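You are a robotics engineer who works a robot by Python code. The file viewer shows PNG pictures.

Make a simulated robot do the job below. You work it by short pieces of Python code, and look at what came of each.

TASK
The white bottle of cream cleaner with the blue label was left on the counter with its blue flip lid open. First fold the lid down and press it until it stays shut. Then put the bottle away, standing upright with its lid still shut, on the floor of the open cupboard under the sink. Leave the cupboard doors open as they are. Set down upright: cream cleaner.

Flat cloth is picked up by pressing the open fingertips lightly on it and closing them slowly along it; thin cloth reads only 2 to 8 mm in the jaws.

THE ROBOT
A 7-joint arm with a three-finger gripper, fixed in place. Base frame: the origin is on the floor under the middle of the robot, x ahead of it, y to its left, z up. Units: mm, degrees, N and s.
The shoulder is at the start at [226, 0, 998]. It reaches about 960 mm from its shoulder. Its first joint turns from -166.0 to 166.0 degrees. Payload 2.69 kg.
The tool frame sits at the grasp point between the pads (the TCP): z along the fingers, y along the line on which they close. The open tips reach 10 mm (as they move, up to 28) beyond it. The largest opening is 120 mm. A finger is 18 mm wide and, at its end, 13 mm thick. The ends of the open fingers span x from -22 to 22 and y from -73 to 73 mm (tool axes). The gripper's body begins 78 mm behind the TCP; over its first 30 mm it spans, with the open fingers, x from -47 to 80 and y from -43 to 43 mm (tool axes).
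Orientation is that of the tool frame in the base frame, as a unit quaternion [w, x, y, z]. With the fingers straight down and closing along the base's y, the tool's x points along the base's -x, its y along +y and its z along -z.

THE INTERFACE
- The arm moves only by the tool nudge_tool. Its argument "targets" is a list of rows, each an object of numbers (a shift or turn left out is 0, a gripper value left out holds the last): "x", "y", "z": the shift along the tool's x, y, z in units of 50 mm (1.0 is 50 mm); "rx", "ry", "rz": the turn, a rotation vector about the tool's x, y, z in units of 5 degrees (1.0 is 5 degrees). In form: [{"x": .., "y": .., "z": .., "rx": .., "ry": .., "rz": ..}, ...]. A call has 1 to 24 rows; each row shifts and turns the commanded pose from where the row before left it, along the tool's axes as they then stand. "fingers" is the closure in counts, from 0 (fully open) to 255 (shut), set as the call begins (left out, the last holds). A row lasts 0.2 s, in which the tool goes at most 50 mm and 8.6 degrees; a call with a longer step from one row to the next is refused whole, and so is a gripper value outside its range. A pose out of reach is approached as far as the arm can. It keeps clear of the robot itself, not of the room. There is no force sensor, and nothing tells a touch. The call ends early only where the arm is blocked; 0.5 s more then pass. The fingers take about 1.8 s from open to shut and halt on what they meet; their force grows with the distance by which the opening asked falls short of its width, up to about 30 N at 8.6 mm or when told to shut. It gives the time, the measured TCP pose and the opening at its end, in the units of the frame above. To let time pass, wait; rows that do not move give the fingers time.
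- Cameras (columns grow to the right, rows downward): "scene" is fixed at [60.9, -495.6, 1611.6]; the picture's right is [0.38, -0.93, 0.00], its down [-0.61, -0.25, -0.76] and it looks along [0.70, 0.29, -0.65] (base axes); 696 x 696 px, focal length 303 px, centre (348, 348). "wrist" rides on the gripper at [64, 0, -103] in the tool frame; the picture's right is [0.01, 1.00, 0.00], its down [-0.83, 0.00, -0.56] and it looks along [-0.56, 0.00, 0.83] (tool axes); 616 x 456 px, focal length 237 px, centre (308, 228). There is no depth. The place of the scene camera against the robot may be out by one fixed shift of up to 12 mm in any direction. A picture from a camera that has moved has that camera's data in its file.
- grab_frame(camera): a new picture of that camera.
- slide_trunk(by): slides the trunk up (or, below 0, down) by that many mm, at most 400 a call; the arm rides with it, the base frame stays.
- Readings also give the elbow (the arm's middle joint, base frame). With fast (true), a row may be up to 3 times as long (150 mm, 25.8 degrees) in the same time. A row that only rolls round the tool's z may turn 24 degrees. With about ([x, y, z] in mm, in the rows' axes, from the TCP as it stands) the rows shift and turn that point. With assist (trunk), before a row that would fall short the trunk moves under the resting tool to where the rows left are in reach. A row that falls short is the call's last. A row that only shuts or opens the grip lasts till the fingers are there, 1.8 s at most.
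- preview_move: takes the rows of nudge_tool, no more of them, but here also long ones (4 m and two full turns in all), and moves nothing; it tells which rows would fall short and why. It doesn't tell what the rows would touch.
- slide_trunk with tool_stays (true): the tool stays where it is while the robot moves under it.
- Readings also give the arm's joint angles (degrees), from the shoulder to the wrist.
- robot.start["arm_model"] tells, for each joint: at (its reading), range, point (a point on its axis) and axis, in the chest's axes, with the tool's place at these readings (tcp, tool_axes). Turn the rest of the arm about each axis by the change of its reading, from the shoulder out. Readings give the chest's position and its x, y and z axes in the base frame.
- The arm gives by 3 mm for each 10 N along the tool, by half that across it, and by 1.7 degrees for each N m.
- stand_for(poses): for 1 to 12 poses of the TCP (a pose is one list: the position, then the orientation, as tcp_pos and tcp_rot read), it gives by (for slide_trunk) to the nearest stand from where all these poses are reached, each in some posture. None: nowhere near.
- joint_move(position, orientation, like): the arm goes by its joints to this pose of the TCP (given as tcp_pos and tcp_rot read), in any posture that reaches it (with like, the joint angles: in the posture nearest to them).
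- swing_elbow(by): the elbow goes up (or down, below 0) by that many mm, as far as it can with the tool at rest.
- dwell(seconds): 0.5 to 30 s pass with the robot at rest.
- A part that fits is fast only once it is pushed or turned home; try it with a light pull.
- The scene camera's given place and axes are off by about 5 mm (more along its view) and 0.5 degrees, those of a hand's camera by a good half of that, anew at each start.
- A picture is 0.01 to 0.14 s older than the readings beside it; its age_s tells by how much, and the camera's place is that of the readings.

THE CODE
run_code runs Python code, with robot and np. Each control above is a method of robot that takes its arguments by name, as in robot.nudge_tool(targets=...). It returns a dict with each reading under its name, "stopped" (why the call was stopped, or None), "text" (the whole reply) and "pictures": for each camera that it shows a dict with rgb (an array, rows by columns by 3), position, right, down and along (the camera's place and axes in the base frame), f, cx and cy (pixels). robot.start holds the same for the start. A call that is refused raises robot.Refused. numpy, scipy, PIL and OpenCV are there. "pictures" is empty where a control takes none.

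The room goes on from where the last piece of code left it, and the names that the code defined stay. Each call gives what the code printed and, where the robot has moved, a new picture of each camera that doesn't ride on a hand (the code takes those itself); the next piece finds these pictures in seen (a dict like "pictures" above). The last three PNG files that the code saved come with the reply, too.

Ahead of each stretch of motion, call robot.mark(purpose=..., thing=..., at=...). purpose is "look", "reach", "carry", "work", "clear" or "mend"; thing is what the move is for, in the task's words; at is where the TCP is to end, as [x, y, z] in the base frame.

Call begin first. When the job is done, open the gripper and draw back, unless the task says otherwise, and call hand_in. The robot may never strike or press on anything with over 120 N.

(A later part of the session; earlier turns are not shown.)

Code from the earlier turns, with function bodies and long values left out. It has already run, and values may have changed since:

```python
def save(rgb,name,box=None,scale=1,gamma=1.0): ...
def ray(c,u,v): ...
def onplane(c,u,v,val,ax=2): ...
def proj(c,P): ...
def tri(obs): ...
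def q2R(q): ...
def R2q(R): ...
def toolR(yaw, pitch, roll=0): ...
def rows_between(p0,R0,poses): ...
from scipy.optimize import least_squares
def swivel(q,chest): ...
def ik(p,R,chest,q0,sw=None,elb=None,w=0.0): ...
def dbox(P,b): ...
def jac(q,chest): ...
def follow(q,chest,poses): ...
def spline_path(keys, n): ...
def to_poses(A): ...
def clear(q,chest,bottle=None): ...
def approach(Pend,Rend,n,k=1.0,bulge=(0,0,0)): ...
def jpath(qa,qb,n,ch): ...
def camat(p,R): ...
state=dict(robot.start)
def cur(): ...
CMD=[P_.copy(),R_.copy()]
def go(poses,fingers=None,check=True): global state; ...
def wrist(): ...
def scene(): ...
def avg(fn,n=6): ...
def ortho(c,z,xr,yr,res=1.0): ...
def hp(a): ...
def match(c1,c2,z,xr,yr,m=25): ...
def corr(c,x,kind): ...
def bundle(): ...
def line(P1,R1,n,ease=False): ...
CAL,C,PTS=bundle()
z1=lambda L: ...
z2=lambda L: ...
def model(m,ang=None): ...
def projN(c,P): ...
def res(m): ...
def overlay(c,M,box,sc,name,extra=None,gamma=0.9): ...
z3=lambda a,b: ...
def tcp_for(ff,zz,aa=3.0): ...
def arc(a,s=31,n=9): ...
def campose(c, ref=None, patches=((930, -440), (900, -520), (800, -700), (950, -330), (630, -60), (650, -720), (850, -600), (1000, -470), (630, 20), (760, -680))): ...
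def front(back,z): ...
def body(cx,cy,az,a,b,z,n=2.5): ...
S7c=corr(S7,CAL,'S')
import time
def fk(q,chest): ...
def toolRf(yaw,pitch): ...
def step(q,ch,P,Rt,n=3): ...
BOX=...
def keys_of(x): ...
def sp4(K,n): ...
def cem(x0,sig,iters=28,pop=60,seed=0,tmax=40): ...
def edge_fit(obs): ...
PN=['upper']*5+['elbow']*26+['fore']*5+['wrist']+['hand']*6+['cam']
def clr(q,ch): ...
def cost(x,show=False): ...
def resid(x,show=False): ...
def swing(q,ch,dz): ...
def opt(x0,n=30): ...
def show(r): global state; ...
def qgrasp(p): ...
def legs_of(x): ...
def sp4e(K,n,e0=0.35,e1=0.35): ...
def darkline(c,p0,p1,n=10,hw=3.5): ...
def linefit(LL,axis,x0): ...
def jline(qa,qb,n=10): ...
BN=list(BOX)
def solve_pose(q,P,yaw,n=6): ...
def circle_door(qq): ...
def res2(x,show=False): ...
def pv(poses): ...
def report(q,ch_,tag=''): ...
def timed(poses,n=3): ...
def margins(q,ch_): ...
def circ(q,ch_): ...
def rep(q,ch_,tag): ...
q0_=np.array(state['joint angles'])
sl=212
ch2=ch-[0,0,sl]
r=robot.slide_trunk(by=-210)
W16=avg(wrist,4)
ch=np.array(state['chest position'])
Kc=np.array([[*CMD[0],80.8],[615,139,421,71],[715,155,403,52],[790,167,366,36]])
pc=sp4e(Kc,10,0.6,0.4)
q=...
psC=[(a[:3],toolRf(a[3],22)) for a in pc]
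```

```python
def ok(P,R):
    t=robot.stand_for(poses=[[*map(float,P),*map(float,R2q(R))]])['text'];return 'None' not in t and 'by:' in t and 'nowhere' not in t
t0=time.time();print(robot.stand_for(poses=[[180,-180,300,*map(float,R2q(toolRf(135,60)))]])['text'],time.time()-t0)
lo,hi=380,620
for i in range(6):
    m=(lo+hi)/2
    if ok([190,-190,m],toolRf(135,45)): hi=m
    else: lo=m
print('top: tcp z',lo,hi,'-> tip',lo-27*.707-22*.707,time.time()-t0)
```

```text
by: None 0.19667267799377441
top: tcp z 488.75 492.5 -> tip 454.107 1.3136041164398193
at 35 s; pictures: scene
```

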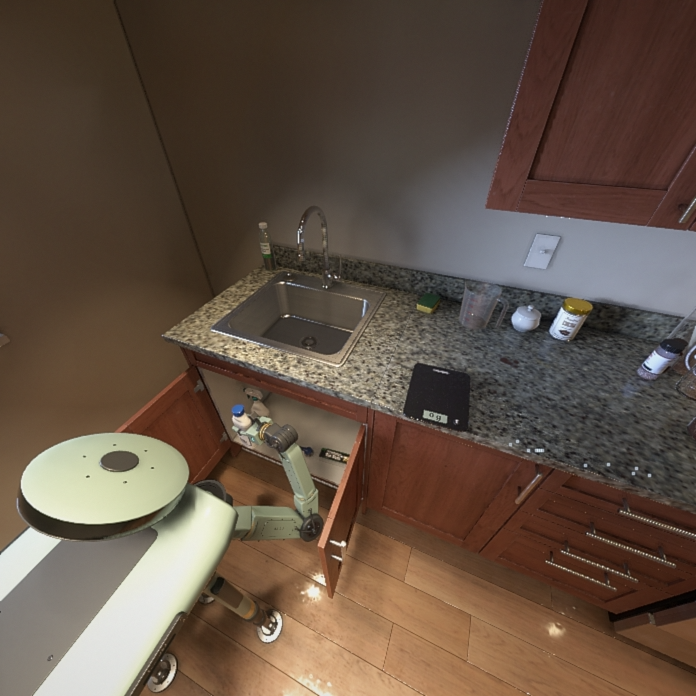

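```python
for k_ in ('legR','legL'): BOX.pop(k_,None)
BOX['sink']=([680,-230,730],[1160,320,900]);BOX['pipe']=([875,-40,385],[1250,120,745]);BOX['doorR']=([253,-360,120],[640,-318,739])
BN=list(BOX);LO=np.array([BOX[k][0] for k in BN]);HI=np.array([BOX[k][1] for k in BN])
T20=np.linspace(0.3,1,30)[:,None]
def keep(q,ch_):
    p,R,pts,_=fk(q,ch_);P=pts[1]+T20*(pts[3]-pts[1]);d=np.hypot(np.maximum(0,np.hypot(P[:,0],P[:,1])-307),np.maximum(0,P[:,2]-455))
    return min(d.min()-50,d[-1]-72)
def rep(q,ch_,tag):
    D,Db,bd,E=clr(q,ch_);dd=D[:,2].min();D[:,2]=999;k=np.unravel_index(D.argmin(),D.shape)
    print(tag,q.round(0),'E',E.round(0),'keep %.0f'%keep(q,ch_),'circ',round(circ(q,ch_)),'door',round(dd),'|',round(D.min()),PN[k[0]],BN[k[1]],'| btl',round(Db.min()),BN[Db.argmin()])
ch=np.array(state['chest position']);qS=np.array(state['joint angles']);rep(qS,ch,'now');print(keep(np.array([46.8,42,-21,142.3,-67.3,98.4,-3.4]),np.array([127,0,635.4])))
def plan(x):
    A=np.array([[*CMD[0],80.9],x[0:4],x[4:8]]);fx,fy,fyaw=x[9:12]
    B=np.array([A[-1],[*x[12:15],x[15]],[fx,fy,330,fyaw],[fx,fy,281,fyaw]])
    h=np.array([np.cos(np.radians(fyaw)),np.sin(np.radians(fyaw))])
    Rr=np.array([[*(np.array([fx,fy])-h*bk),z,fyaw] for bk,z in ((35,290),(70,312),(100,345))])
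    return A,B,Rr
def res3(x,show=False):
    A,B,Rr=plan(x);pa,La=sp4(A,9);pb,Lb=sp4(B,9);q=qS.copy();r=[(x[9]-840)*.1,(x[10]-170)*.2,np.sqrt(La+Lb)*0.6]
    items=[('A',a) for a in pa]+[('swing',x[8]/3)]*3+[('B',a) for a in pb]+[('R',a) for a in Rr]
    for i,(leg,a) in enumerate(items):
        q=swing(q,ch,a) if leg=='swing' else step(q,ch,a[:3],toolRf(a[3],22))
        D,Db,bd,E=clr(q,ch);dd=D[:,2].min();D[:,2]=999
        Db[BN.index('cfloor')]=99
        if leg=='R':Db[:]=99
        r+=[max(0,min(14,2.5*(i+1))-keep(q,ch))*4,max(0,48-dd)*1.5,max(0,35-D.min()),max(0,30-Db.min())]
        r+=list(3*np.maximum(0,[q[3]-143,abs(q[5])-100,abs(q[4])-148,abs(q[2])-135,20-q[5]]))
        if show: rep(q,ch,(leg,np.round(a).tolist()))
    return np.array(r)
x0=np.array([640,150,590,68, 790,185,560,45, 90, 840,170,32, 825,178,450,38.]);SC3=np.array([20,15,10,5]*2+[20,10,10,5]+[15,10,20,5.])
s3=least_squares(lambda y:res3(x0+y*SC3),np.zeros(16),max_nfev=40);x3=x0+s3.x*SC3;print(x3.round(0),2*s3.cost);_=res3(x3,True)
```

```text
now [ 55.  41. -38. 143. -76.  89.  -8.] E [ 391. -198.  384.] keep -1 circ -359 door 50 | 56 wrist apron | btl 41 apron
10.417438530692486
[647. 234. 585.  55. 838. 182. 551.  30.  80. 923. 237.  38. 879. 200.
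 271.  40.] 2517.328303010713
('A', [557.0, 166.0, 614.0, 74.0]) [ 51.  41. -43. 145. -90.  85.  -3.] E [ 404. -183.  382.] keep 2 circ -350 door 65 | 53 cam apron | btl 29 apron
('A', [583.0, 200.0, 604.0, 68.0]) [  47.   41.  -48.  146. -104.   83.    3.] E [ 418. -167.  381.] keep 5 circ -334 door 81 | 40 cam apron | btl 34 apron
('A', [611.0, 223.0, 595.0, 61.0]) [  43.   41.  -52.  145. -116.   81.    8.] E [ 430. -153.  382.] keep 9 circ -314 door 95 | 29 cam apron | btl 43 apron
('A', [642.0, 234.0, 586.0, 56.0]) [  40.   41.  -54.  142. -126.   80.   12.] E [ 437. -142.  381.] keep 11 circ -297 door 106 | 23 cam apron | btl 47 sink
('A', [675.0, 233.0, 578.0, 50.0]) [  39.   41.  -55.  139. -133.   79.   14.] E [ 441. -135.  381.] keep 11 circ -285 door 113 | 29 cam apron | btl 55 sink
('A', [712.0, 230.0, 571.0, 45.0]) [  37.   42.  -56.  135. -139.   78.   15.] E [ 447. -129.  383.] keep 14 circ -272 door 118 | 34 wrist apron | btl 39 spray
('A', [751.0, 222.0, 563.0, 39.0]) [  35.   43.  -56.  130. -144.   76.   17.] E [ 453. -125.  386.] keep 17 circ -262 door 122 | 27 wrist apron | btl 18 spray
('A', [793.0, 207.0, 557.0, 35.0]) [  34.   44.  -55.  125. -147.   73.   17.] E [ 459. -124.  391.] keep 21 circ -254 door 123 | 28 wrist apron | btl 22 spray
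('A', [838.0, 182.0, 551.0, 30.0]) [  34.   45.  -53.  118. -149.   70.   17.] E [ 465. -126.  398.] keep 27 circ -250 door 121 | 34 wrist apron | btl 30 pipe
('swing', 27.0) [  39.   51.  -61.  118. -147.   67.   24.] E [ 471. -159.  425.] keep 41 circ -250 door 88 | 34 wrist apron | btl 30 pipe
('swing', 27.0) [  42.   57.  -67.  118. -146.   63.   29.] E [ 475. -184.  452.] keep 55 circ -250 door 63 | 34 wrist apron | btl 30 pipe
('swing', 27.0) [  45.   62.  -71.  118. -145.   60.   35.] E [ 478. -203.  479.] keep 69 circ -250 door 45 | 34 wrist apron | btl 30 pipe
('B', [840.0, 182.0, 456.0, 34.0]) [  50.   54.  -81.  115. -149.   49.   28.] E [ 440. -203.  429.] keep 37 circ -251 door 45 | 51 hand pipe | btl 30 pipe
('B', [843.0, 184.0, 384.0, 36.0]) [  53.   50.  -88.  109. -149.   39.   22.] E [ 418. -199.  406.] keep 19 circ -244 door 49 | 45 hand pipe | btl 29 pipe
('B', [849.0, 186.0, 332.0, 38.0]) [  54.   48.  -92.  103. -148.   31.   18.] E [ 413. -195.  398.] keep 14 circ -232 door 54 | 40 hand pipe | btl 29 pipe
('B', [857.0, 189.0, 298.0, 39.0]) [  52.   48.  -94.   97. -147.   25.   16.] E [ 418. -189.  397.] keep 14 circ -220 door 60 | 45 hand pipe | btl 16 cfloor
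('B', [867.0, 193.0, 278.0, 40.0]) [  50.   49.  -94.   93. -145.   21.   15.] E [ 427. -183.  400.] keep 18 circ -208 door 67 | 44 cam pipe | btl 0 cfloor
('B', [878.0, 199.0, 271.0, 40.0]) [  47.   50.  -94.   89. -144.   19.   15.] E [ 438. -176.  404.] keep 23 circ -197 door 75 | 37 cam pipe | btl 0 cfloor
('B', [902.0, 218.0, 298.0, 39.0]) [  41.   51.  -88.   87. -145.   22.   17.] E [ 460. -157.  412.] keep 32 circ -179 door 94 | 23 hand pipe | btl 16 cfloor
('B', [923.0, 237.0, 330.0, 38.0]) [  35.   53.  -83.   85. -146.   26.   20.] E [ 481. -138.  423.] keep 42 circ -162 door 111 | 9 hand pipe | btl 20 spray
('B', [923.0, 237.0, 281.0, 38.0]) [  34.   50.  -84.   80. -148.   20.   18.] E [ 474. -127.  408.] keep 33 circ -149 door 123 | 29 hand spray | btl 0 cfloor
('R', [895.0, 215.0, 290.0, 38.0]) [  42.   48.  -87.   88. -148.   24.   18.] E [ 448. -153.  397.] keep 22 circ -182 door 96 | 33 hand pipe | btl 8 cfloor
('R', [868.0, 194.0, 312.0, 38.0]) [  50.   48.  -90.   97. -148.   28.   17.] E [ 424. -179.  395.] keep 14 circ -215 door 69 | 31 hand pipe | btl 30 cfloor
('R', [844.0, 176.0, 345.0, 38.0]) [  56.   49.  -92.  106. -147.   32.   18.] E [ 407. -203.  400.] keep 13 circ -243 door 46 | 43 hand pipe | btl 22 pipe
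at 35 s; pictures: none, as the robot has not moved
```

```python
KA=np.array([[*CMD[0],80.9],[560,168,622,77],[620,198,592,66],[700,198,562,53],[778,188,548,42]])
pa=sp4e(KA,11,0.6,0.4);q=qS.copy()
for a in pa: q=step(q,ch,a[:3],toolRf(a[3],22));rep(q,ch,a.round(0))
qA=q.copy()
for dz in (35,35,25): q=swing(q,ch,dz);rep(q,ch,'swing')
KB=np.array([KA[-1],[822,182,450,40],[842,180,370,38],[848,180,310,37]])
for a in sp4e(KB,8): q=step(q,ch,a[:3],toolRf(a[3],22));rep(q,ch,a.round(0))
q=step(q,ch,np.array([848,180,280]),toolRf(37,22));rep(q,ch,'down')
for bk,z in ((35,290),(70,312),(100,345)): q=step(q,ch,np.array([848-bk*.8,180-bk*.6,z]),toolRf(37,22));rep(q,ch,('back',bk))
psA=[(a[:3],toolRf(a[3],22)) for a in pa]
print(timed(psA,5),timed([(CMD[0]+[6*i,3*i,4*i],CMD[1]) for i in range(1,12)],5),timed([(CMD[0]+[0,0,-6*i],CMD[1]) for i in range(1,12)],5))
print('spray head',tri([(C['W16'],885/2,350/2),(S7c,190+385/6,355+215/6),(C['W12'],895/2,355/2)]))
```

```text
[544. 145. 624.  80.] [ 53.  42. -40. 143. -80.  88.  -7.] E [ 401. -194.  388.] keep 5 circ -355 door 54 | 51 wrist apron | btl 33 apron
[559. 168. 622.  77.] [ 50.  43. -42. 143. -86.  85.  -4.] E [ 413. -186.  392.] keep 10 circ -348 door 62 | 45 wrist apron | btl 21 apron
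[581. 184. 614.  73.] [ 48.  42. -45. 142. -94.  83.  -3.] E [ 419. -177.  389.] keep 10 circ -340 door 72 | 32 cam apron | btl 24 apron
[606. 196. 599.  69.] [  47.   41.  -48.  141. -103.   82.   -1.] E [ 418. -166.  381.] keep 5 circ -331 door 82 | 24 cam apron | btl 39 apron
[631. 198. 587.  64.] [  46.   39.  -50.  140. -109.   81.   -1.] E [ 415. -159.  374.] keep 1 circ -325 door 89 | 23 cam apron | btl 46 sink
[658. 198. 576.  60.] [  46.   38.  -52.  138. -115.   79.   -0.] E [ 414. -153.  370.] keep -2 circ -318 door 96 | 31 cam apron | btl 57 sink
[686. 198. 566.  55.] [  45.   38.  -53.  136. -121.   78.    1.] E [ 415. -147.  367.] keep -3 circ -310 door 102 | 35 wrist apron | btl 67 sink
[714. 198. 559.  51.] [  43.   38.  -53.  133. -127.   76.    2.] E [ 420. -142.  368.] keep -1 circ -301 door 107 | 34 wrist apron | btl 54 spray
[743. 194. 553.  47.] [  41.   39.  -53.  130. -131.   74.    4.] E [ 426. -138.  371.] keep 2 circ -292 door 111 | 35 wrist apron | btl 41 spray
[766. 190. 549.  44.] [  40.   40.  -53.  127. -135.   73.    5.] E [ 432. -135.  374.] keep 5 circ -285 door 113 | 36 wrist apron | btl 38 spray
[778. 188. 548.  42.] [  39.   40.  -53.  126. -136.   72.    6.] E [ 436. -134.  376.] keep 8 circ -281 door 114 | 37 wrist apron | btl 40 spray
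swing [  47.   49.  -63.  126. -134.   65.   14.] E [ 441. -181.  411.] keep 28 circ -281 door 65 | 37 wrist apron | btl 40 spray
swing [  51.   56.  -70.  126. -133.   59.   20.] E [ 445. -214.  446.] keep 47 circ -281 door 33 | 37 wrist apron | btl 40 spray
swing [  53.   61.  -74.  126. -132.   55.   24.] E [ 447. -232.  471.] keep 61 circ -281 door 16 | 37 wrist apron | btl 40 spray
[785. 187. 536.  42.] [  53.   60.  -75.  124. -133.   54.   23.] E [ 444. -230.  465.] keep 57 circ -279 door 18 | 49 wrist apron | btl 41 spray
[799. 185. 508.  41.] [  53.   58.  -77.  122. -135.   51.   21.] E [ 438. -226.  451.] keep 48 circ -275 door 23 | 77 wrist apron | btl 43 spray
[815. 183. 471.  40.] [  54.   55.  -80.  118. -138.   47.   18.] E [ 430. -218.  435.] keep 38 circ -268 door 30 | 69 hand pipe | btl 45 pipe
[827. 181. 433.  40.] [  54.   52.  -83.  114. -140.   43.   17.] E [ 421. -210.  419.] keep 27 circ -260 door 38 | 57 hand pipe | btl 36 pipe
[838. 180. 394.  39.] [  54.   49.  -86.  110. -143.   40.   15.] E [ 413. -201.  403.] keep 16 circ -252 door 47 | 48 hand pipe | btl 29 pipe
[844. 180. 355.  38.] [  55.   46.  -88.  106. -146.   36.   14.] E [ 404. -191.  388.] keep 5 circ -242 door 57 | 42 hand pipe | btl 26 pipe
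[847. 180. 324.  37.] [  55.   44.  -90.  103. -147.   32.   12.] E [ 397. -183.  377.] keep -3 circ -234 door 64 | 44 hand pipe | btl 24 pipe
[848. 180. 310.  37.] [  55.   43.  -90.  101. -148.   31.   12.] E [ 394. -179.  373.] keep -6 circ -231 door 68 | 48 hand pipe | btl 24 pipe
down [  55.   41.  -92.   98. -148.   27.   10.] E [ 389. -174.  366.] keep -12 circ -223 door 73 | 57 hand brush | btl 0 cfloor
('back', 35) [  64.   41.  -97.  105. -148.   29.    9.] E [ 360. -194.  365.] keep -22 circ -250 door 53 | 66 hand brush | btl 8 cfloor
('back', 70) [  72.   43. -101.  113. -146.   31.   10.] E [ 334. -216.  370.] keep -28 circ -276 door 31 | 88 hand brush | btl 0 brush
('back', 100) [  77.   46. -103.  120. -144.   35.   11.] E [ 316. -237.  381.] keep -27 circ -299 door 10 | 119 hand pipe | btl 22 brush
(0.201, 'every row is in reach') (0.176, 'every row is in reach') (0.207, 'every row is in reach')
spray head (array([829.76, 348.07, 403.07]), [array([-0.36, -0.04]), array([-0.08,  0.01]), array([0.51, 0.16])])
at 35 s; pictures: scene
```

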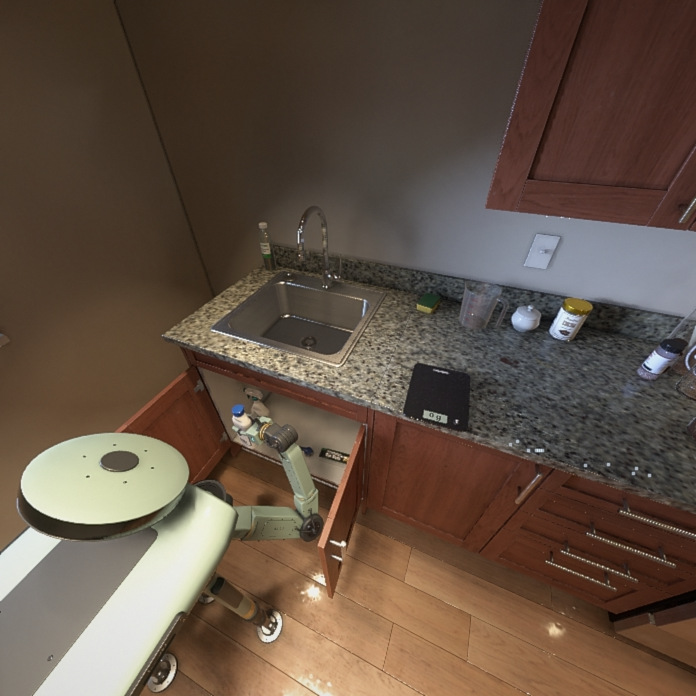

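```python
FX,FY=835,182
def plan(x):
    A=np.array([[*CMD[0],80.9],x[0:4],x[4:8]]);fyaw=x[9]
    B=np.array([A[-1],x[10:14],[FX-12,FY+2,365,fyaw+1],[FX,FY,312,fyaw]])
    h=np.array([np.cos(np.radians(fyaw)),np.sin(np.radians(fyaw))])
    Rr=np.array([[*(np.array([FX,FY])-h*bk),z,fyaw] for bk,z in ((0,281),(35,288),(70,308),(100,345))])
    return A,B,Rr
def res3(x,show=False):
    A,B,Rr=plan(x);pa,La=sp4(A,8);pb,Lb=sp4(B,10);q=qS.copy();r=[np.sqrt(La+Lb)*1.0]
    items=[('A',a) for a in pa]+[('swing',x[8]/3)]*3+[('B',a) for a in pb]+[('R',a) for a in Rr]
    for i,(leg,a) in enumerate(items):
        q=swing(q,ch,a) if leg=='swing' else step(q,ch,a[:3],toolRf(a[3],22))
        D,Db,bd,E=clr(q,ch);dd=D[:,2].min();D[:,2]=999
        if leg=='R':Db[:]=99
        r+=[max(0,min(14 if leg=='A' else 20,4*(i+1))-keep(q,ch))*3,max(0,50-dd)*1.5,max(0,32-D.min())*1.2,max(0,28-Db.min())*1.2]
        r+=list(5*np.maximum(0,[q[3]-143.3,abs(q[5])-100,abs(q[4])-152,abs(q[2])-135,20-q[5]]))
        if show: rep(q,ch,(leg,np.round(a).tolist()))
    return np.array(r)
x0=np.array([580,220,612,72, 700,260,568,48, 90, 12, 770,215,470,25.]);SC3=np.array([20,15,10,5]*2+[20,5]+[15,10,20,5.])
s3=least_squares(lambda y:res3(x0+y*SC3),np.zeros(14),max_nfev=40);x3=x0+s3.x*SC3;print(x3.round(0),2*s3.cost);_=res3(x3,True)
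```

```text
[572. 227. 609.  75. 611. 273. 587.  61.  67.  48. 847. 179. 469.  30.] 17808.29657466223
('A', [541.0, 152.0, 622.0, 80.0]) [ 52.  42. -40. 143. -80.  87.  -7.] E [ 403. -191.  387.] keep 5 circ -354 door 57 | 50 wrist apron | btl 35 apron
('A', [549.0, 176.0, 619.0, 79.0]) [ 49.  42. -43. 143. -86.  85.  -5.] E [ 414. -182.  389.] keep 9 circ -347 door 66 | 48 wrist apron | btl 30 apron
('A', [558.0, 198.0, 615.0, 78.0]) [ 47.  43. -45. 143. -91.  83.  -3.] E [ 424. -174.  390.] keep 12 circ -338 door 75 | 46 wrist apron | btl 27 apron
('A', [567.0, 217.0, 611.0, 76.0]) [ 44.  43. -47. 143. -97.  82.  -0.] E [ 432. -165.  391.] keep 14 circ -328 door 83 | 43 cam apron | btl 28 apron
('A', [576.0, 234.0, 607.0, 74.0]) [  42.   43.  -49.  143. -103.   80.    2.] E [ 438. -157.  391.] keep 16 circ -317 door 91 | 39 cam apron | btl 31 apron
('A', [587.0, 249.0, 601.0, 70.0]) [  40.   43.  -51.  143. -109.   80.    5.] E [ 443. -148.  390.] keep 17 circ -305 door 100 | 36 cam apron | btl 37 apron
('A', [598.0, 262.0, 594.0, 66.0]) [  38.   43.  -54.  143. -117.   79.    9.] E [ 447. -138.  388.] keep 17 circ -291 door 110 | 35 cam apron | btl 44 apron
('A', [611.0, 273.0, 587.0, 61.0]) [  36.   42.  -56.  143. -126.   79.   14.] E [ 450. -128.  385.] keep 16 circ -276 door 119 | 36 cam apron | btl 51 apron
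('swing', 22.0) [  41.   48.  -61.  143. -125.   75.   17.] E [ 456. -157.  407.] keep 29 circ -276 door 90 | 36 cam apron | btl 51 apron
('swing', 22.0) [  44.   52.  -65.  143. -124.   70.   20.] E [ 460. -180.  430.] keep 41 circ -276 door 67 | 36 cam apron | btl 51 apron
('swing', 22.0) [  46.   57.  -68.  143. -124.   66.   23.] E [ 463. -200.  452.] keep 53 circ -276 door 48 | 36 cam apron | btl 51 apron
('B', [677.0, 248.0, 578.0, 49.0]) [  46.   56.  -68.  139. -133.   68.   28.] E [ 462. -197.  449.] keep 52 circ -272 door 51 | 29 cam apron | btl 55 sink
('B', [734.0, 225.0, 565.0, 41.0]) [  45.   55.  -69.  133. -141.   68.   29.] E [ 462. -192.  443.] keep 49 circ -265 door 55 | 32 wrist apron | btl 24 spray
('B', [780.0, 207.0, 547.0, 35.0]) [  45.   54.  -70.  127. -145.   65.   30.] E [ 461. -187.  437.] keep 45 circ -259 door 60 | 39 wrist apron | btl 21 spray
('B', [815.0, 193.0, 525.0, 32.0]) [  45.   53.  -70.  122. -149.   62.   29.] E [ 458. -183.  430.] keep 41 circ -253 door 64 | 60 wrist apron | btl 35 spray
('B', [837.0, 184.0, 501.0, 30.0]) [  45.   51.  -72.  118. -151.   59.   28.] E [ 452. -180.  421.] keep 35 circ -249 door 67 | 57 hand pipe | btl 32 pipe
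('B', [847.0, 180.0, 475.0, 30.0]) [  46.   49.  -74.  115. -152.   56.   26.] E [ 443. -177.  409.] keep 27 circ -246 door 70 | 47 hand pipe | btl 24 pipe
('B', [842.0, 180.0, 444.0, 34.0]) [  50.   48.  -78.  114. -148.   50.   20.] E [ 427. -184.  401.] keep 19 circ -251 door 63 | 48 hand pipe | btl 27 pipe
('B', [829.0, 183.0, 404.0, 44.0]) [  55.   51.  -86.  110. -131.   38.    6.] E [ 416. -212.  416.] keep 24 circ -258 door 37 | 50 hand pipe | btl 36 pipe
('B', [823.0, 184.0, 360.0, 49.0]) [  57.   54.  -92.  105. -120.   29.   -6.] E [ 413. -223.  424.] keep 28 circ -255 door 27 | 51 hand pipe | btl 40 pipe
('B', [835.0, 182.0, 312.0, 48.0]) [  56.   52.  -95.   99. -118.   24.  -11.] E [ 413. -213.  414.] keep 22 circ -241 door 37 | 48 hand pipe | btl 30 cfloor
('R', [835.0, 182.0, 281.0, 48.0]) [  55.   51.  -98.   95. -116.   20.  -14.] E [ 412. -209.  410.] keep 20 circ -233 door 42 | 58 hand brush | btl 0 cfloor
('R', [812.0, 156.0, 288.0, 48.0]) [  62.   53. -102.  101. -114.   20.  -16.] E [ 387. -233.  413.] keep 15 circ -258 door 19 | 64 hand brush | btl 6 cfloor
('R', [789.0, 130.0, 308.0, 48.0]) [  69.   55. -104.  107. -113.   22.  -16.] E [ 361. -257.  423.] keep 15 circ -285 door -2 | 84 hand brush | btl 0 brush
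('R', [769.0, 107.0, 345.0, 48.0]) [  74.   58. -103.  114. -112.   25.  -14.] E [ 339. -279.  439.] keep 19 circ -308 door -2 | 107 hand pipe | btl 22 brush
at 35 s; pictures: none, as the robot has not moved
```

```python
KA=np.array([[*CMD[0],80.9],[572,222,609,75],[625,275,581,58]])
pa=sp4e(KA,7,0.7,0.5);q=qS.copy()
for a in pa: q=step(q,ch,a[:3],toolRf(a[3],22));rep(q,ch,a.round(0))
qA=q.copy();psA=[(a[:3],toolRf(a[3],22)) for a in pa]
print(timed(psA,7),timed([(CMD[0]+[6*i,3*i,4*i],CMD[1]) for i in range(1,8)],7),timed([(CMD[0]+[0,0,-6*i],CMD[1]) for i in range(1,8)],7))
for dz,fy in ((100,10),(100,20),(130,12)):
    q=qA.copy();print('swing',dz,'yaw',fy)
    for i in range(4): q=swing(q,ch,dz/4)
    rep(q,ch,'swung')
    KB=np.array([KA[-1],[705,235,520,38],[775,195,430,fy+10],[820,184,355,fy+2],[FX,FY,310,fy]])
    for a in sp4e(KB,12):
        q=step(q,ch,a[:3],toolRf(a[3],22));rep(q,ch,a.round(0))
    h=np.array([np.cos(np.radians(fy)),np.sin(np.radians(fy)),0])
    for bk,z in ((0,281),(35,288),(70,308),(100,345)): q=step(q,ch,np.array([FX,FY,z])-h*bk,toolRf(fy,22));rep(q,ch,('back',bk))
```

```text
apron | btl 27 apron
[582. 236. 604.  73.] [  42.   43.  -50.  143. -104.   80.    2.] E [ 438. -155.  390.] keep 16 circ -315 door 93 | 36 cam apron | btl 34 apron
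[599. 255. 596.  67.] [  39.   43.  -53.  143. -114.   79.    7.] E [ 445. -143.  388.] keep 16 circ -297 door 105 | 32 cam apron | btl 42 apron
[615. 269. 587.  62.] [  37.   42.  -55.  143. -124.   79.   12.] E [ 449. -131.  385.] keep 15 circ -280 door 117 | 33 cam apron | btl 51 apron
[625. 275. 581.  58.] [  35.   42.  -57.  142. -130.   79.   15.] E [ 450. -123.  383.] keep 15 circ -269 door 124 | 34 cam apron | btl 54 sink
(0.186, 'every row is in reach') (0.177, 'every row is in reach') (0.207, 'every row is in reach')
swing 100 yaw 10
swung [  48.   63.  -73.  142. -128.   61.   30.] E [ 469. -218.  483.] keep 70 circ -269 door 32 | 34 cam apron | btl 54 sink
[634. 271. 576.  56.] [  48.   62.  -73.  142. -130.   62.   31.] E [ 467. -217.  478.] keep 67 circ -269 door 32 | 36 cam apron | btl 57 sink
[654. 261. 563.  51.] [  49.   60.  -75.  141. -136.   63.   33.] E [ 461. -215.  467.] keep 61 circ -267 door 35 | 45 cam apron | btl 70 sink
[678. 249. 544.  45.] [  49.   58.  -78.  140. -144.   65.   36.] E [ 453. -210.  451.] keep 51 circ -263 door 39 | 63 cam apron | btl 57 spray
[701. 237. 524.  39.] [  50.   55.  -81.  138. -151.   66.   38.] E [ 445. -204.  436.] keep 41 circ -258 door 45 | 83 cam apron | btl 39 spray
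[722. 225. 501.  33.] [  50.   52.  -83.  136. -158.   67.   40.] E [ 435. -197.  419.] keep 31 circ -252 door 51 | 102 wrist apron | btl 27 spray
[743. 212. 476.  28.] [  51.   49.  -86.  133. -166.   67.   42.] E [ 424. -189.  402.] keep 19 circ -246 door 59 | 110 hand spray | btl 25 spray
[762. 200. 448.  23.] [  51.   46.  -88.  130. -172.   67.   44.] E [ 414. -179.  387.] keep 8 circ -238 door 68 | 90 hand spray | btl 29 spray
[782. 193. 419.  19.] [  51.   43.  -90.  125. -179.   65.   46.] E [ 407. -167.  374.] keep -2 circ -227 door 80 | 73 hand spray | btl 35 spray
[803. 187. 387.  15.] [  50.   40.  -90.  120. -184.   63.   48.] E [ 402. -154.  362.] keep -10 circ -213 door 93 | 61 hand spray | btl 41 spray
[821. 184. 353.  12.] [  49.   38.  -91.  114. -189.   60.   51.] E [ 396. -141.  352.] keep -17 circ -199 door 106 | 54 hand spray | btl 34 brush
[831. 182. 324.  10.] [  48.   36.  -91.  109. -193.   57.   53.] E [ 391. -132.  345.] keep -23 circ -189 door 115 | 51 hand spray | btl 27 brush
[835. 182. 310.  10.] [  48.   35.  -91.  107. -194.   55.   54.] E [ 388. -128.  342.] keep -26 circ -185 door 119 | 50 hand spray | btl 28 cfloor
('back', 0) [  49.   33.  -93.  104. -198.   51.   55.] E [ 378. -123.  334.] keep -33 circ -179 door 124 | 50 hand spray | btl 0 cfloor
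('back', 35) [  58.   31. -100.  111. -199.   54.   54.] E [ 351. -132.  325.] keep -48 circ -195 door 114 | 64 hand brush | btl 0 brush
('back', 70) [  65.   31. -107.  119. -199.   58.   53.] E [ 331. -147.  325.] keep -50 circ -212 door 100 | 85 hand brush | btl 0 brush
('back', 100) [  68.   33. -110.  128. -197.   64.   51.] E [ 326. -159.  329.] keep -50 circ -226 door 88 | 115 hand spray | btl 22 brush
swing 100 yaw 20
swung [  48.   63.  -73.  142. -128.   61.   30.] E [ 469. -218.  483.] keep 70 circ -269 door 32 | 34 cam apron | btl 54 sink
[633. 271. 576.  55.] [  48.   62.  -73.  142. -131.   62.   32.] E [ 468. -216.  478.] keep 67 circ -268 door 33 | 36 cam apron | btl 57 sink
[652. 262. 565.  50.] [  48.   60.  -75.  142. -137.   65.   35.] E [ 464. -212.  468.] keep 62 circ -265 door 37 | 43 cam apron | btl 68 sink
[675. 251. 547.  44.] [  48.   58.  -78.  141. -145.   67.   38.] E [ 457. -207.  453.] keep 53 circ -260 door 42 | 60 cam apron | btl 60 spray
[698. 239. 527.  39.] [  49.   55.  -80.  139. -151.   67.   39.] E [ 447. -204.  438.] keep 43 circ -257 door 45 | 80 cam apron | btl 41 spray
[721. 226. 503.  36.] [  51.   53.  -83.  136. -155.   65.   38.] E [ 435. -204.  425.] keep 34 circ -257 door 45 | 98 wrist apron | btl 28 spray
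[743. 211. 475.  34.] [  54.   51.  -86.  132. -158.   61.   37.] E [ 419. -205.  412.] keep 23 circ -259 door 43 | 111 hand spray | btl 25 spray
[765. 199. 445.  31.] [  56.   48.  -89.  128. -161.   57.   36.] E [ 406. -203.  400.] keep 13 circ -258 door 45 | 94 hand spray | btl 30 spray
[785. 192. 415.  28.] [  56.   46.  -91.  124. -166.   54.   37.] E [ 398. -193.  386.] keep 2 circ -249 door 55 | 80 hand spray | btl 36 spray
[805. 187. 384.  25.] [  55.   42.  -91.  119. -172.   52.   38.] E [ 392. -177.  370.] keep -8 circ -237 door 70 | 72 hand spray | btl 41 spray
[821. 184. 351.  22.] [  54.   39.  -91.  114. -177.   50.   40.] E [ 386. -161.  357.] keep -18 circ -223 door 86 | 66 hand spray | btl 33 brush
[831. 182. 323.  20.] [  54.   36.  -92.  110. -181.   46.   41.] E [ 380. -150.  347.] keep -25 circ -214 door 96 | 64 hand spray | btl 27 brush
[835. 182. 310.  20.] [  54.   35.  -92.  108. -182.   45.   41.] E [ 377. -145.  344.] keep -29 circ -209 door 101 | 63 hand spray | btl 28 cfloor
('back', 0) [  55.   33.  -94.  104. -185.   41.   41.] E [ 367. -138.  335.] keep -37 circ -203 door 108 | 57 hand brush | btl 0 cfloor
('back', 35) [  64.   32. -101.  111. -185.   43.   40.] E [ 337. -152.  329.] keep -49 circ -224 door 95 | 64 hand brush | btl 0 brush
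('back', 70) [  73.   34. -108.  119. -185.   46.   40.] E [ 314. -170.  332.] keep -50 circ -245 door 76 | 84 hand brush | btl 0 brush
('back', 100) [  77.   36. -111.  128. -183.   52.   39.] E [ 305. -189.  340.] keep -50 circ -266 door 58 | 125 hand brush | btl 22 brush
swing 130 yaw 12
swung [  50.   68.  -75.  142. -128.   57.   34.] E [ 471. -234.  513.] keep 84 circ -269 door 17 | 34 cam apron | btl 54 sink
[634. 271. 576.  56.] [  50.   67.  -76.  142. -131.   58.   35.] E [ 469. -233.  508.] keep 82 circ -269 door 18 | 36 cam apron | btl 57 sink
[653. 261. 563.  51.] [  50.   66.  -78.  142. -137.   60.   38.] E [ 465. -230.  496.] keep 75 circ -266 door 21 | 45 cam apron | btl 70 sink
[677. 249. 545.  45.] [  50.   63.  -80.  140. -144.   62.   41.] E [ 459. -225.  479.] keep 67 circ -263 door 26 | 62 cam apron | btl 58 spray
[700. 238. 525.  39.] [  51.   60.  -83.  138. -151.   64.   43.] E [ 453. -220.  462.] keep 57 circ -258 door 31 | 83 cam apron | btl 40 spray
[722. 225. 502.  34.] [  51.   57.  -86.  136. -158.   65.   45.] E [ 444. -214.  445.] keep 46 circ -253 door 36 | 101 wrist apron | btl 28 spray
[743. 212. 476.  29.] [  52.   54.  -88.  133. -164.   64.   46.] E [ 434. -208.  428.] keep 35 circ -249 door 42 | 110 hand spray | btl 25 spray
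[763. 200. 448.  24.] [  52.   51.  -91.  130. -170.   64.   48.] E [ 424. -200.  411.] keep 24 circ -242 door 50 | 91 hand spray | btl 29 spray
[783. 192. 418.  20.] [  52.   48.  -92.  125. -176.   63.   50.] E [ 417. -188.  396.] keep 13 circ -232 door 61 | 75 hand spray | btl 36 spray
[804. 187. 387.  17.] [  51.   45.  -93.  120. -182.   61.   52.] E [ 413. -174.  382.] keep 4 circ -218 door 74 | 63 hand spray | btl 41 spray
[821. 184. 353.  14.] [  50.   42.  -94.  114. -187.   58.   54.] E [ 408. -160.  370.] keep -4 circ -205 door 88 | 57 hand spray | btl 34 brush
[831. 182. 324.  12.] [  49.   40.  -94.  110. -191.   55.   56.] E [ 402. -151.  361.] keep -10 circ -195 door 97 | 54 hand spray | btl 27 brush
[835. 182. 310.  12.] [  49.   39.  -94.  108. -192.   54.   57.] E [ 400. -146.  357.] keep -13 circ -190 door 102 | 53 hand spray | btl 28 cfloor
('back', 0) [  50.   37.  -96.  104. -196.   50.   58.] E [ 390. -141.  348.] keep -21 circ -184 door 107 | 53 hand spray | btl 0 cfloor
('back', 35) [  58.   36. -103.  111. -197.   53.   57.] E [ 364. -153.  341.] keep -34 circ -201 door 94 | 64 hand brush | btl 0 brush
('back', 70) [  64.   37. -109.  119. -197.   57.   56.] E [ 346. -169.  342.] keep -40 circ -219 door 78 | 85 hand brush | btl 0 brush
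('back', 100) [  67.   38. -111.  128. -195.   63.   55.] E [ 339. -183.  348.] keep -40 circ -235 door 65 | 119 hand spray | btl 22 brush
at 35 s; pictures: scene
```

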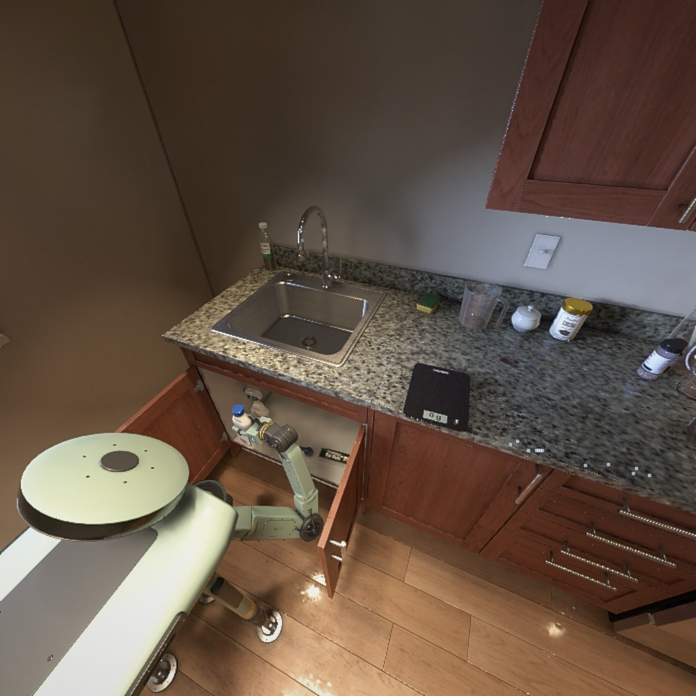

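```python
BOX['spray']=([783,280,160],[870,395,415]);BN=list(BOX);LO=np.array([BOX[k][0] for k in BN]);HI=np.array([BOX[k][1] for k in BN])
_clr=clr
def clr(q,ch_):
    D,_,bd,E=_clr(q,ch_);p,R,_,_=fk(q,ch_);h=R[:2,2]/np.linalg.norm(R[:2,2]);out=[]
    for s_,top in ((-17,165),(17,165),(0,217)):
        c=p[:2]+h*s_;g=np.maximum(0,np.maximum(LO[:,:2]-c,c-HI[:,:2]));gh=np.maximum(0,np.linalg.norm(g,axis=1)-25);gv=np.maximum(0,np.maximum(LO[:,2]-(p[2]+top-121),p[2]-121-HI[:,2]));out.append(np.hypot(gh,gv))
    return D,np.min(out,0),bd,E
def score(x,show=False):
    sw,fx,fy,fyaw=x[:4];q=qA.copy();worst=[]
    for i in range(2): q=swing(q,ch,sw/2)
    KB=np.array([KA[-1],x[4:8],x[8:12],[fx,fy,310,fyaw]])
    items=[None]+list(sp4(KB,9)[0])+[np.array([fx,fy,281,fyaw])]
    for i,a in enumerate(items):
        if a is not None: q=step(q,ch,a[:3],toolRf(a[3],22))
        D,Db,bd,E=clr(q,ch);dd=D[:,2].min();D[:,2]=999
        if i>=len(items)-2: Db[BN.index('cfloor')]=99
        worst+=[(keep(q,ch)-14)*1.5,dd-38,D.min()-28,Db.min()-28,(q[4]+155)*2,(143.5-q[3])*10,(q[5]-12)*2]
        if show: rep(q,ch,None if a is None else a.round(0))
    w=np.array(worst);return np.log(np.exp(-w/3).sum())*3+sp4(KB,2)[1]*0.02
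from scipy.optimize import minimize
x0=np.array([85,855,190,42, 720,232,545,50, 820,200,450,44.]);SC4=np.array([15,10,10,4,20,15,15,5,15,10,20,4.])
rng=np.random.default_rng(1);m=x0.copy();Cv=np.diag(SC4**2);best=(score(m),m.copy());t0=time.time()
while time.time()-t0<40:
    X=rng.multivariate_normal(m,Cv,36);X[:,1]=np.clip(X[:,1],815,870);F=np.array([score(x) for x in X]);o=np.argsort(F)[:9]
    if F[o[0]]<best[0]:best=(F[o[0]],X[o[0]].copy())
    w=np.log(9.5)-np.log(np.arange(1,10));w/=w.sum();Y=X[o]-m;Cv=0.8*Cv+0.2*(Y.T*w)@Y;m=w@X[o]
x4=best[1];print(best[0],x4.round(0));score(x4,True)
```

```text
6.192711504948838 [ 64. 841. 199.  53. 715. 226. 532.  41. 790. 199. 513.  39.]
None [  45.   56.  -69.  142. -128.   67.   25.] E [ 465. -192.  447.] keep 51 circ -269 door 56 | 34 cam apron | btl 58 apron
[654. 257. 560.  50.] [  47.   53.  -72.  142. -137.   69.   28.] E [ 450. -191.  428.] keep 39 circ -269 door 57 | 48 cam apron | btl 74 sink
[688. 239. 543.  44.] [  48.   51.  -74.  139. -143.   68.   29.] E [ 439. -190.  417.] keep 30 circ -269 door 58 | 65 cam apron | btl 64 spray
[726. 222. 529.  41.] [  50.   50.  -74.  134. -144.   65.   26.] E [ 434. -192.  413.] keep 27 circ -270 door 55 | 68 wrist apron | btl 40 spray
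[775. 203. 519.  39.] [  49.   51.  -73.  126. -141.   60.   22.] E [ 438. -196.  421.] keep 32 circ -269 door 52 | 66 wrist apron | btl 42 spray
[800. 199. 503.  39.] [  49.   51.  -74.  122. -141.   56.   20.] E [ 439. -194.  420.] keep 32 circ -263 door 54 | 82 wrist apron | btl 45 spray
[817. 199. 473.  41.] [  50.   50.  -76.  117. -139.   51.   15.] E [ 434. -192.  413.] keep 27 circ -257 door 56 | 69 hand pipe | btl 45 spray
[830. 199. 430.  43.] [  51.   49.  -80.  111. -135.   44.    8.] E [ 426. -192.  406.] keep 21 circ -251 door 56 | 53 hand pipe | btl 44 spray
[838. 199. 375.  47.] [  52.   49.  -85.  104. -126.   35.   -3.] E [ 421. -196.  406.] keep 20 circ -242 door 52 | 40 hand pipe | btl 43 spray
[841. 199. 310.  53.] [  52.   53.  -93.   95. -106.   24.  -23.] E [ 430. -203.  419.] keep 29 circ -227 door 48 | 40 hand pipe | btl 27 cfloor
[841. 199. 281.  53.] [  52.   51.  -95.   91. -102.   21.  -29.] E [ 427. -197.  411.] keep 24 circ -219 door 54 | 54 cam pipe | btl 0 cfloor
at 35 s; pictures: none, as the robot has not moved
```

```python
robot.mark(purpose='carry',thing='cream cleaner',at=[841,195,283])
r=go(psA)
if state['stopped']: CMD[0],CMD[1]=cur()
q=np.array(state['joint angles']);ch=np.array(state['chest position']);rep(q,ch,'now');print('predicted',qA.round(1))
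W17=avg(wrist,4);C['W17']=corr(W17,CAL,'W');save(W17['rgb'],'a.png',None,2,0.8)
```

```text
t 36.3 stopped None tcp [625.  275.4 579.5] err [ 0.   0.4 -1.5] rot err [-0.05  0.26  0.08] grip 44.6 
 q [35.5, 42.1, -57.3, 142.2, -130.3, 79.1, 15.0] elbow [454.4, -125.7, 382.1] chest [125.6, 0.6, 637.9]
now [  36.   42.  -57.  142. -130.   79.   15.] E [ 451. -124.  384.] keep 15 circ -268 door 123 | 35 cam apron | btl 59 apron
predicted [  35.5   41.9  -57.   142.4 -130.3   79.3   14.8]
at 36 s; pictures: scene, a.png
```

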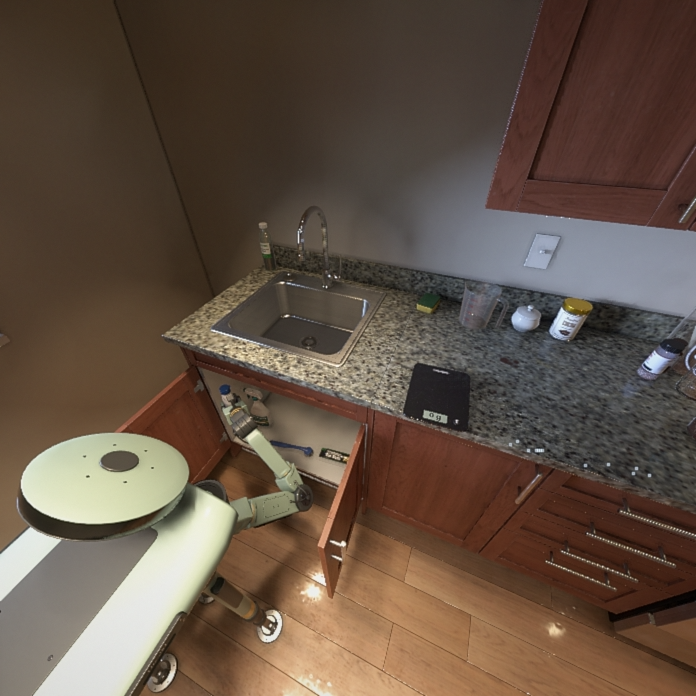

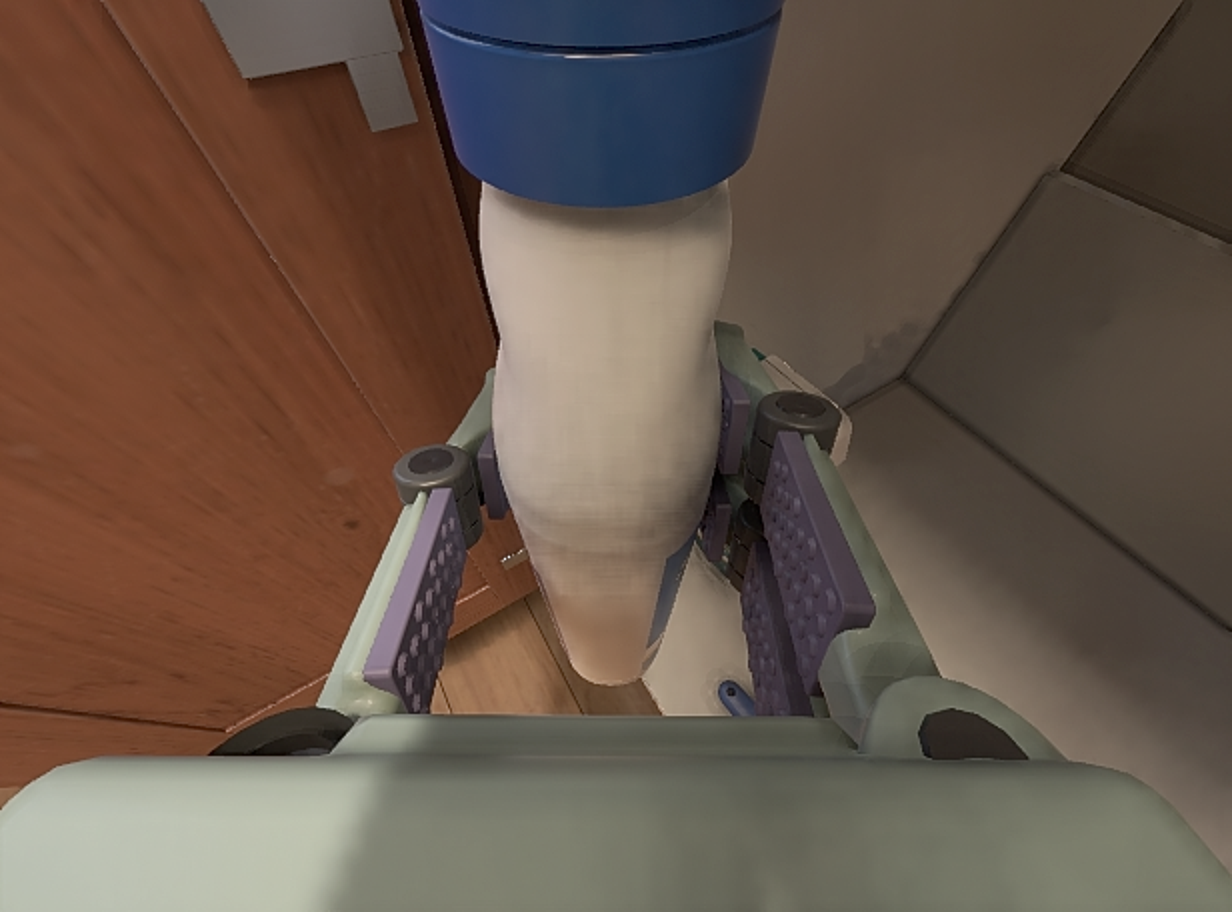

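```python
r=robot.swing_elbow(by=66);show(r);print([l for l in r['text'].split('\n') if 'reach' in l])
qB=np.array(state['joint angles']);ch=np.array(state['chest position']);rep(qB,ch,'swung')
for nm,KB in (('a',[[*CMD[0],58],[715,226,533,44],[792,200,498,42],[834,197,405,46],[841,196,310,51]]),('b',[[*CMD[0],58],[715,228,535,48],[795,202,490,47],[835,197,400,48],[841,196,310,49]])):
    q=qB.copy();pb=sp4e(np.array(KB),13,0.5,0.35);print(nm)
    for a in pb: q=step(q,ch,a[:3],toolRf(a[3],22));rep(q,ch,a.round(0))
    q=step(q,ch,np.array([841,196,280]),toolRf(a[3],22));rep(q,ch,'down')
    psB=[(a[:3],toolRf(a[3],22)) for a in pb];print(timed(psB,5))
print(timed([(CMD[0]+[8*i,-3*i,0],CMD[1]) for i in range(1,14)],5),timed([(CMD[0]+[0,0,-18*i],CMD[1]) for i in range(1,14)],5))
```

```text
t 37.3 None tcp [624.3, 276.1, 580.2] grip 44.6 q [44.4, 55.6, -68.3, 142.2, -127.9, 67.5, 24.9] elbow [469.2, -189.1, 441.8] chest [125.6, 0.6, 637.5] [-214.0, 400.0]
[]
swung [  44.   56.  -68.  142. -128.   68.   25.] E [ 466. -189.  445.] keep 50 circ -268 door 58 | 34 cam apron | btl 58 apron
a
[637. 267. 574.  55.] [  46.   54.  -69.  142. -131.   68.   26.] E [ 459. -191.  438.] keep 46 circ -271 door 56 | 37 cam apron | btl 63 sink
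[657. 254. 563.  51.] [  47.   53.  -71.  141. -135.   68.   26.] E [ 450. -192.  429.] keep 39 circ -272 door 55 | 45 cam apron | btl 71 sink
[684. 240. 549.  47.] [  49.   51.  -73.  139. -139.   67.   26.] E [ 441. -192.  420.] keep 32 circ -273 door 55 | 58 cam apron | btl 68 spray
[711. 228. 535.  44.] [  50.   50.  -74.  136. -140.   65.   24.] E [ 433. -194.  414.] keep 27 circ -274 door 54 | 65 wrist apron | btl 47 spray
[743. 215. 522.  43.] [  51.   50.  -74.  131. -140.   61.   21.] E [ 430. -196.  413.] keep 26 circ -274 door 51 | 67 wrist apron | btl 35 spray
[777. 203. 508.  42.] [  51.   50.  -74.  125. -138.   57.   18.] E [ 431. -197.  415.] keep 27 circ -271 door 51 | 77 wrist apron | btl 40 spray
[800. 199. 489.  42.] [  50.   50.  -75.  120. -137.   54.   14.] E [ 431. -195.  413.] keep 26 circ -265 door 53 | 84 hand pipe | btl 44 spray
[818. 198. 457.  43.] [  51.   49.  -77.  115. -135.   48.    9.] E [ 427. -193.  408.] keep 22 circ -259 door 55 | 64 hand pipe | btl 45 spray
[831. 197. 420.  45.] [  52.   48.  -80.  110. -131.   43.    3.] E [ 423. -192.  403.] keep 18 circ -252 door 56 | 49 hand pipe | btl 46 spray
[836. 197. 386.  47.] [  52.   48.  -83.  106. -127.   38.   -4.] E [ 418. -192.  399.] keep 15 circ -246 door 56 | 42 hand pipe | btl 46 spray
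[840. 196. 351.  49.] [  53.   48.  -86.  101. -121.   33.  -11.] E [ 415. -193.  397.] keep 14 circ -239 door 55 | 36 hand pipe | btl 46 spray
[841. 196. 323.  50.] [  53.   48.  -89.   98. -115.   29.  -17.] E [ 415. -193.  398.] keep 14 circ -233 door 55 | 38 hand pipe | btl 40 cfloor
[841. 196. 310.  51.] [  53.   48.  -90.   96. -112.   27.  -21.] E [ 416. -193.  398.] keep 14 circ -230 door 56 | 42 hand pipe | btl 27 cfloor
down [  53.   47.  -92.   92. -109.   24.  -26.] E [ 413. -188.  392.] keep 10 circ -222 door 61 | 56 cam pipe | btl 0 cfloor
(0.211, 'every row is in reach')
b
[638. 267. 575.  56.] [  46.   55.  -69.  142. -130.   67.   25.] E [ 459. -192.  439.] keep 46 circ -272 door 55 | 36 cam apron | btl 62 sink
[660. 254. 564.  53.] [  48.   53.  -71.  140. -132.   67.   24.] E [ 449. -195.  431.] keep 40 circ -275 door 53 | 43 cam apron | btl 70 sink
[687. 240. 550.  50.] [  49.   52.  -72.  137. -134.   65.   22.] E [ 440. -197.  423.] keep 34 circ -277 door 50 | 57 cam apron | btl 66 spray
[714. 228. 535.  48.] [  51.   51.  -73.  133. -134.   62.   19.] E [ 433. -199.  418.] keep 29 circ -278 door 48 | 59 wrist apron | btl 44 spray
[745. 217. 521.  47.] [  51.   51.  -73.  128. -133.   58.   15.] E [ 430. -201.  418.] keep 28 circ -277 door 46 | 65 wrist apron | btl 32 spray
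[777. 206. 505.  47.] [  51.   51.  -74.  123. -130.   54.   10.] E [ 431. -202.  419.] keep 29 circ -273 door 46 | 80 wrist apron | btl 36 spray
[800. 201. 484.  47.] [  51.   51.  -75.  118. -129.   51.    7.] E [ 431. -199.  416.] keep 28 circ -268 door 48 | 78 hand pipe | btl 41 spray
[818. 199. 454.  47.] [  51.   50.  -76.  113. -127.   47.    2.] E [ 428. -195.  410.] keep 24 circ -260 door 52 | 60 hand pipe | btl 44 spray
[831. 197. 419.  48.] [  51.   48.  -79.  108. -126.   42.   -3.] E [ 423. -191.  402.] keep 18 circ -252 door 57 | 46 hand pipe | btl 45 spray
[837. 197. 385.  48.] [  52.   47.  -81.  105. -124.   39.   -8.] E [ 416. -187.  394.] keep 12 circ -246 door 60 | 40 hand pipe | btl 46 spray
[840. 196. 350.  49.] [  53.   45.  -84.  101. -122.   35.  -13.] E [ 409. -183.  386.] keep 6 circ -239 door 64 | 37 hand pipe | btl 46 spray
[841. 196. 323.  49.] [  53.   44.  -86.   98. -120.   32.  -17.] E [ 405. -180.  381.] keep 2 circ -233 door 67 | 39 hand pipe | btl 40 cfloor
[841. 196. 310.  49.] [  53.   44.  -87.   97. -118.   31.  -19.] E [ 404. -179.  379.] keep 0 circ -230 door 68 | 44 hand pipe | btl 27 cfloor
down [  53.   43.  -89.   94. -115.   27.  -23.] E [ 400. -175.  374.] keep -4 circ -222 door 73 | 58 cam pipe | btl 0 cfloor
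(0.217, 'every row is in reach')
(0.202, 'every row is in reach') (0.209, 'every row is in reach')
at 37 s; pictures: scene
```

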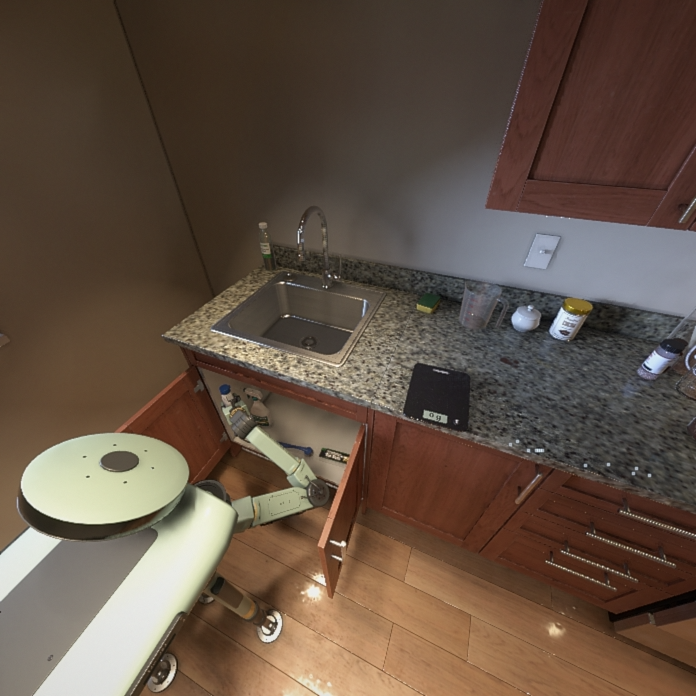

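```python
KB=np.array([[*CMD[0],58],[715,226,533,43],[792,200,502,40.5],[834,198,405,46],[841,197,310,53.5]])
pb=sp4e(KB,13,0.5,0.35);q=qB.copy();ks=[];ds=[]
for a in pb: q=step(q,ch,a[:3],toolRf(a[3],22));ks.append(round(keep(q,ch)));ds.append(round(clr(q,ch)[0][:,2].min()))
print(ks,ds,q.round(1))
if min(ks)>=17 and min(ds)>=44:
    r=go([(a[:3],toolRf(a[3],22)) for a in pb])
    if state['stopped']: CMD[0],CMD[1]=cur()
    q=np.array(state['joint angles']);ch=np.array(state['chest position']);rep(q,ch,'now')
    W18=avg(wrist,4);C['W18']=corr(W18,CAL,'W');save(W18['rgb'],'a.png',None,2,0.7)
    S18=avg(scene,4);save(S18['rgb'],'b.png',(190,355,380,520),6,0.7)
```

```text
[45, 38, 32, 27, 26, 28, 27, 22, 19, 18, 19, 22, 22] [57, 56, 56, 56, 53, 53, 55, 56, 55, 54, 51, 50, 52] [  52.3   50.7  -91.1   94.2 -104.1   26.5  -27.4]
t 41.0 stopped None tcp [840.5 197.3 310. ] err [-0.5  0.3 -0. ] rot err [ 0.06  0.12 -0.1 ] grip 44.6 
 q [52.5, 50.9, -91.4, 94.5, -104.4, 26.2, -26.7] elbow [422.1, -198.6, 407.6] chest [126.2, -0.5, 638.2]
now [  52.   51.  -91.   94. -104.   26.  -27.] E [ 424. -200.  410.] keep 24 circ -230 door 49 | 38 hand pipe | btl 28 cfloor
at 41 s; pictures: scene, a.png, b.png
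```

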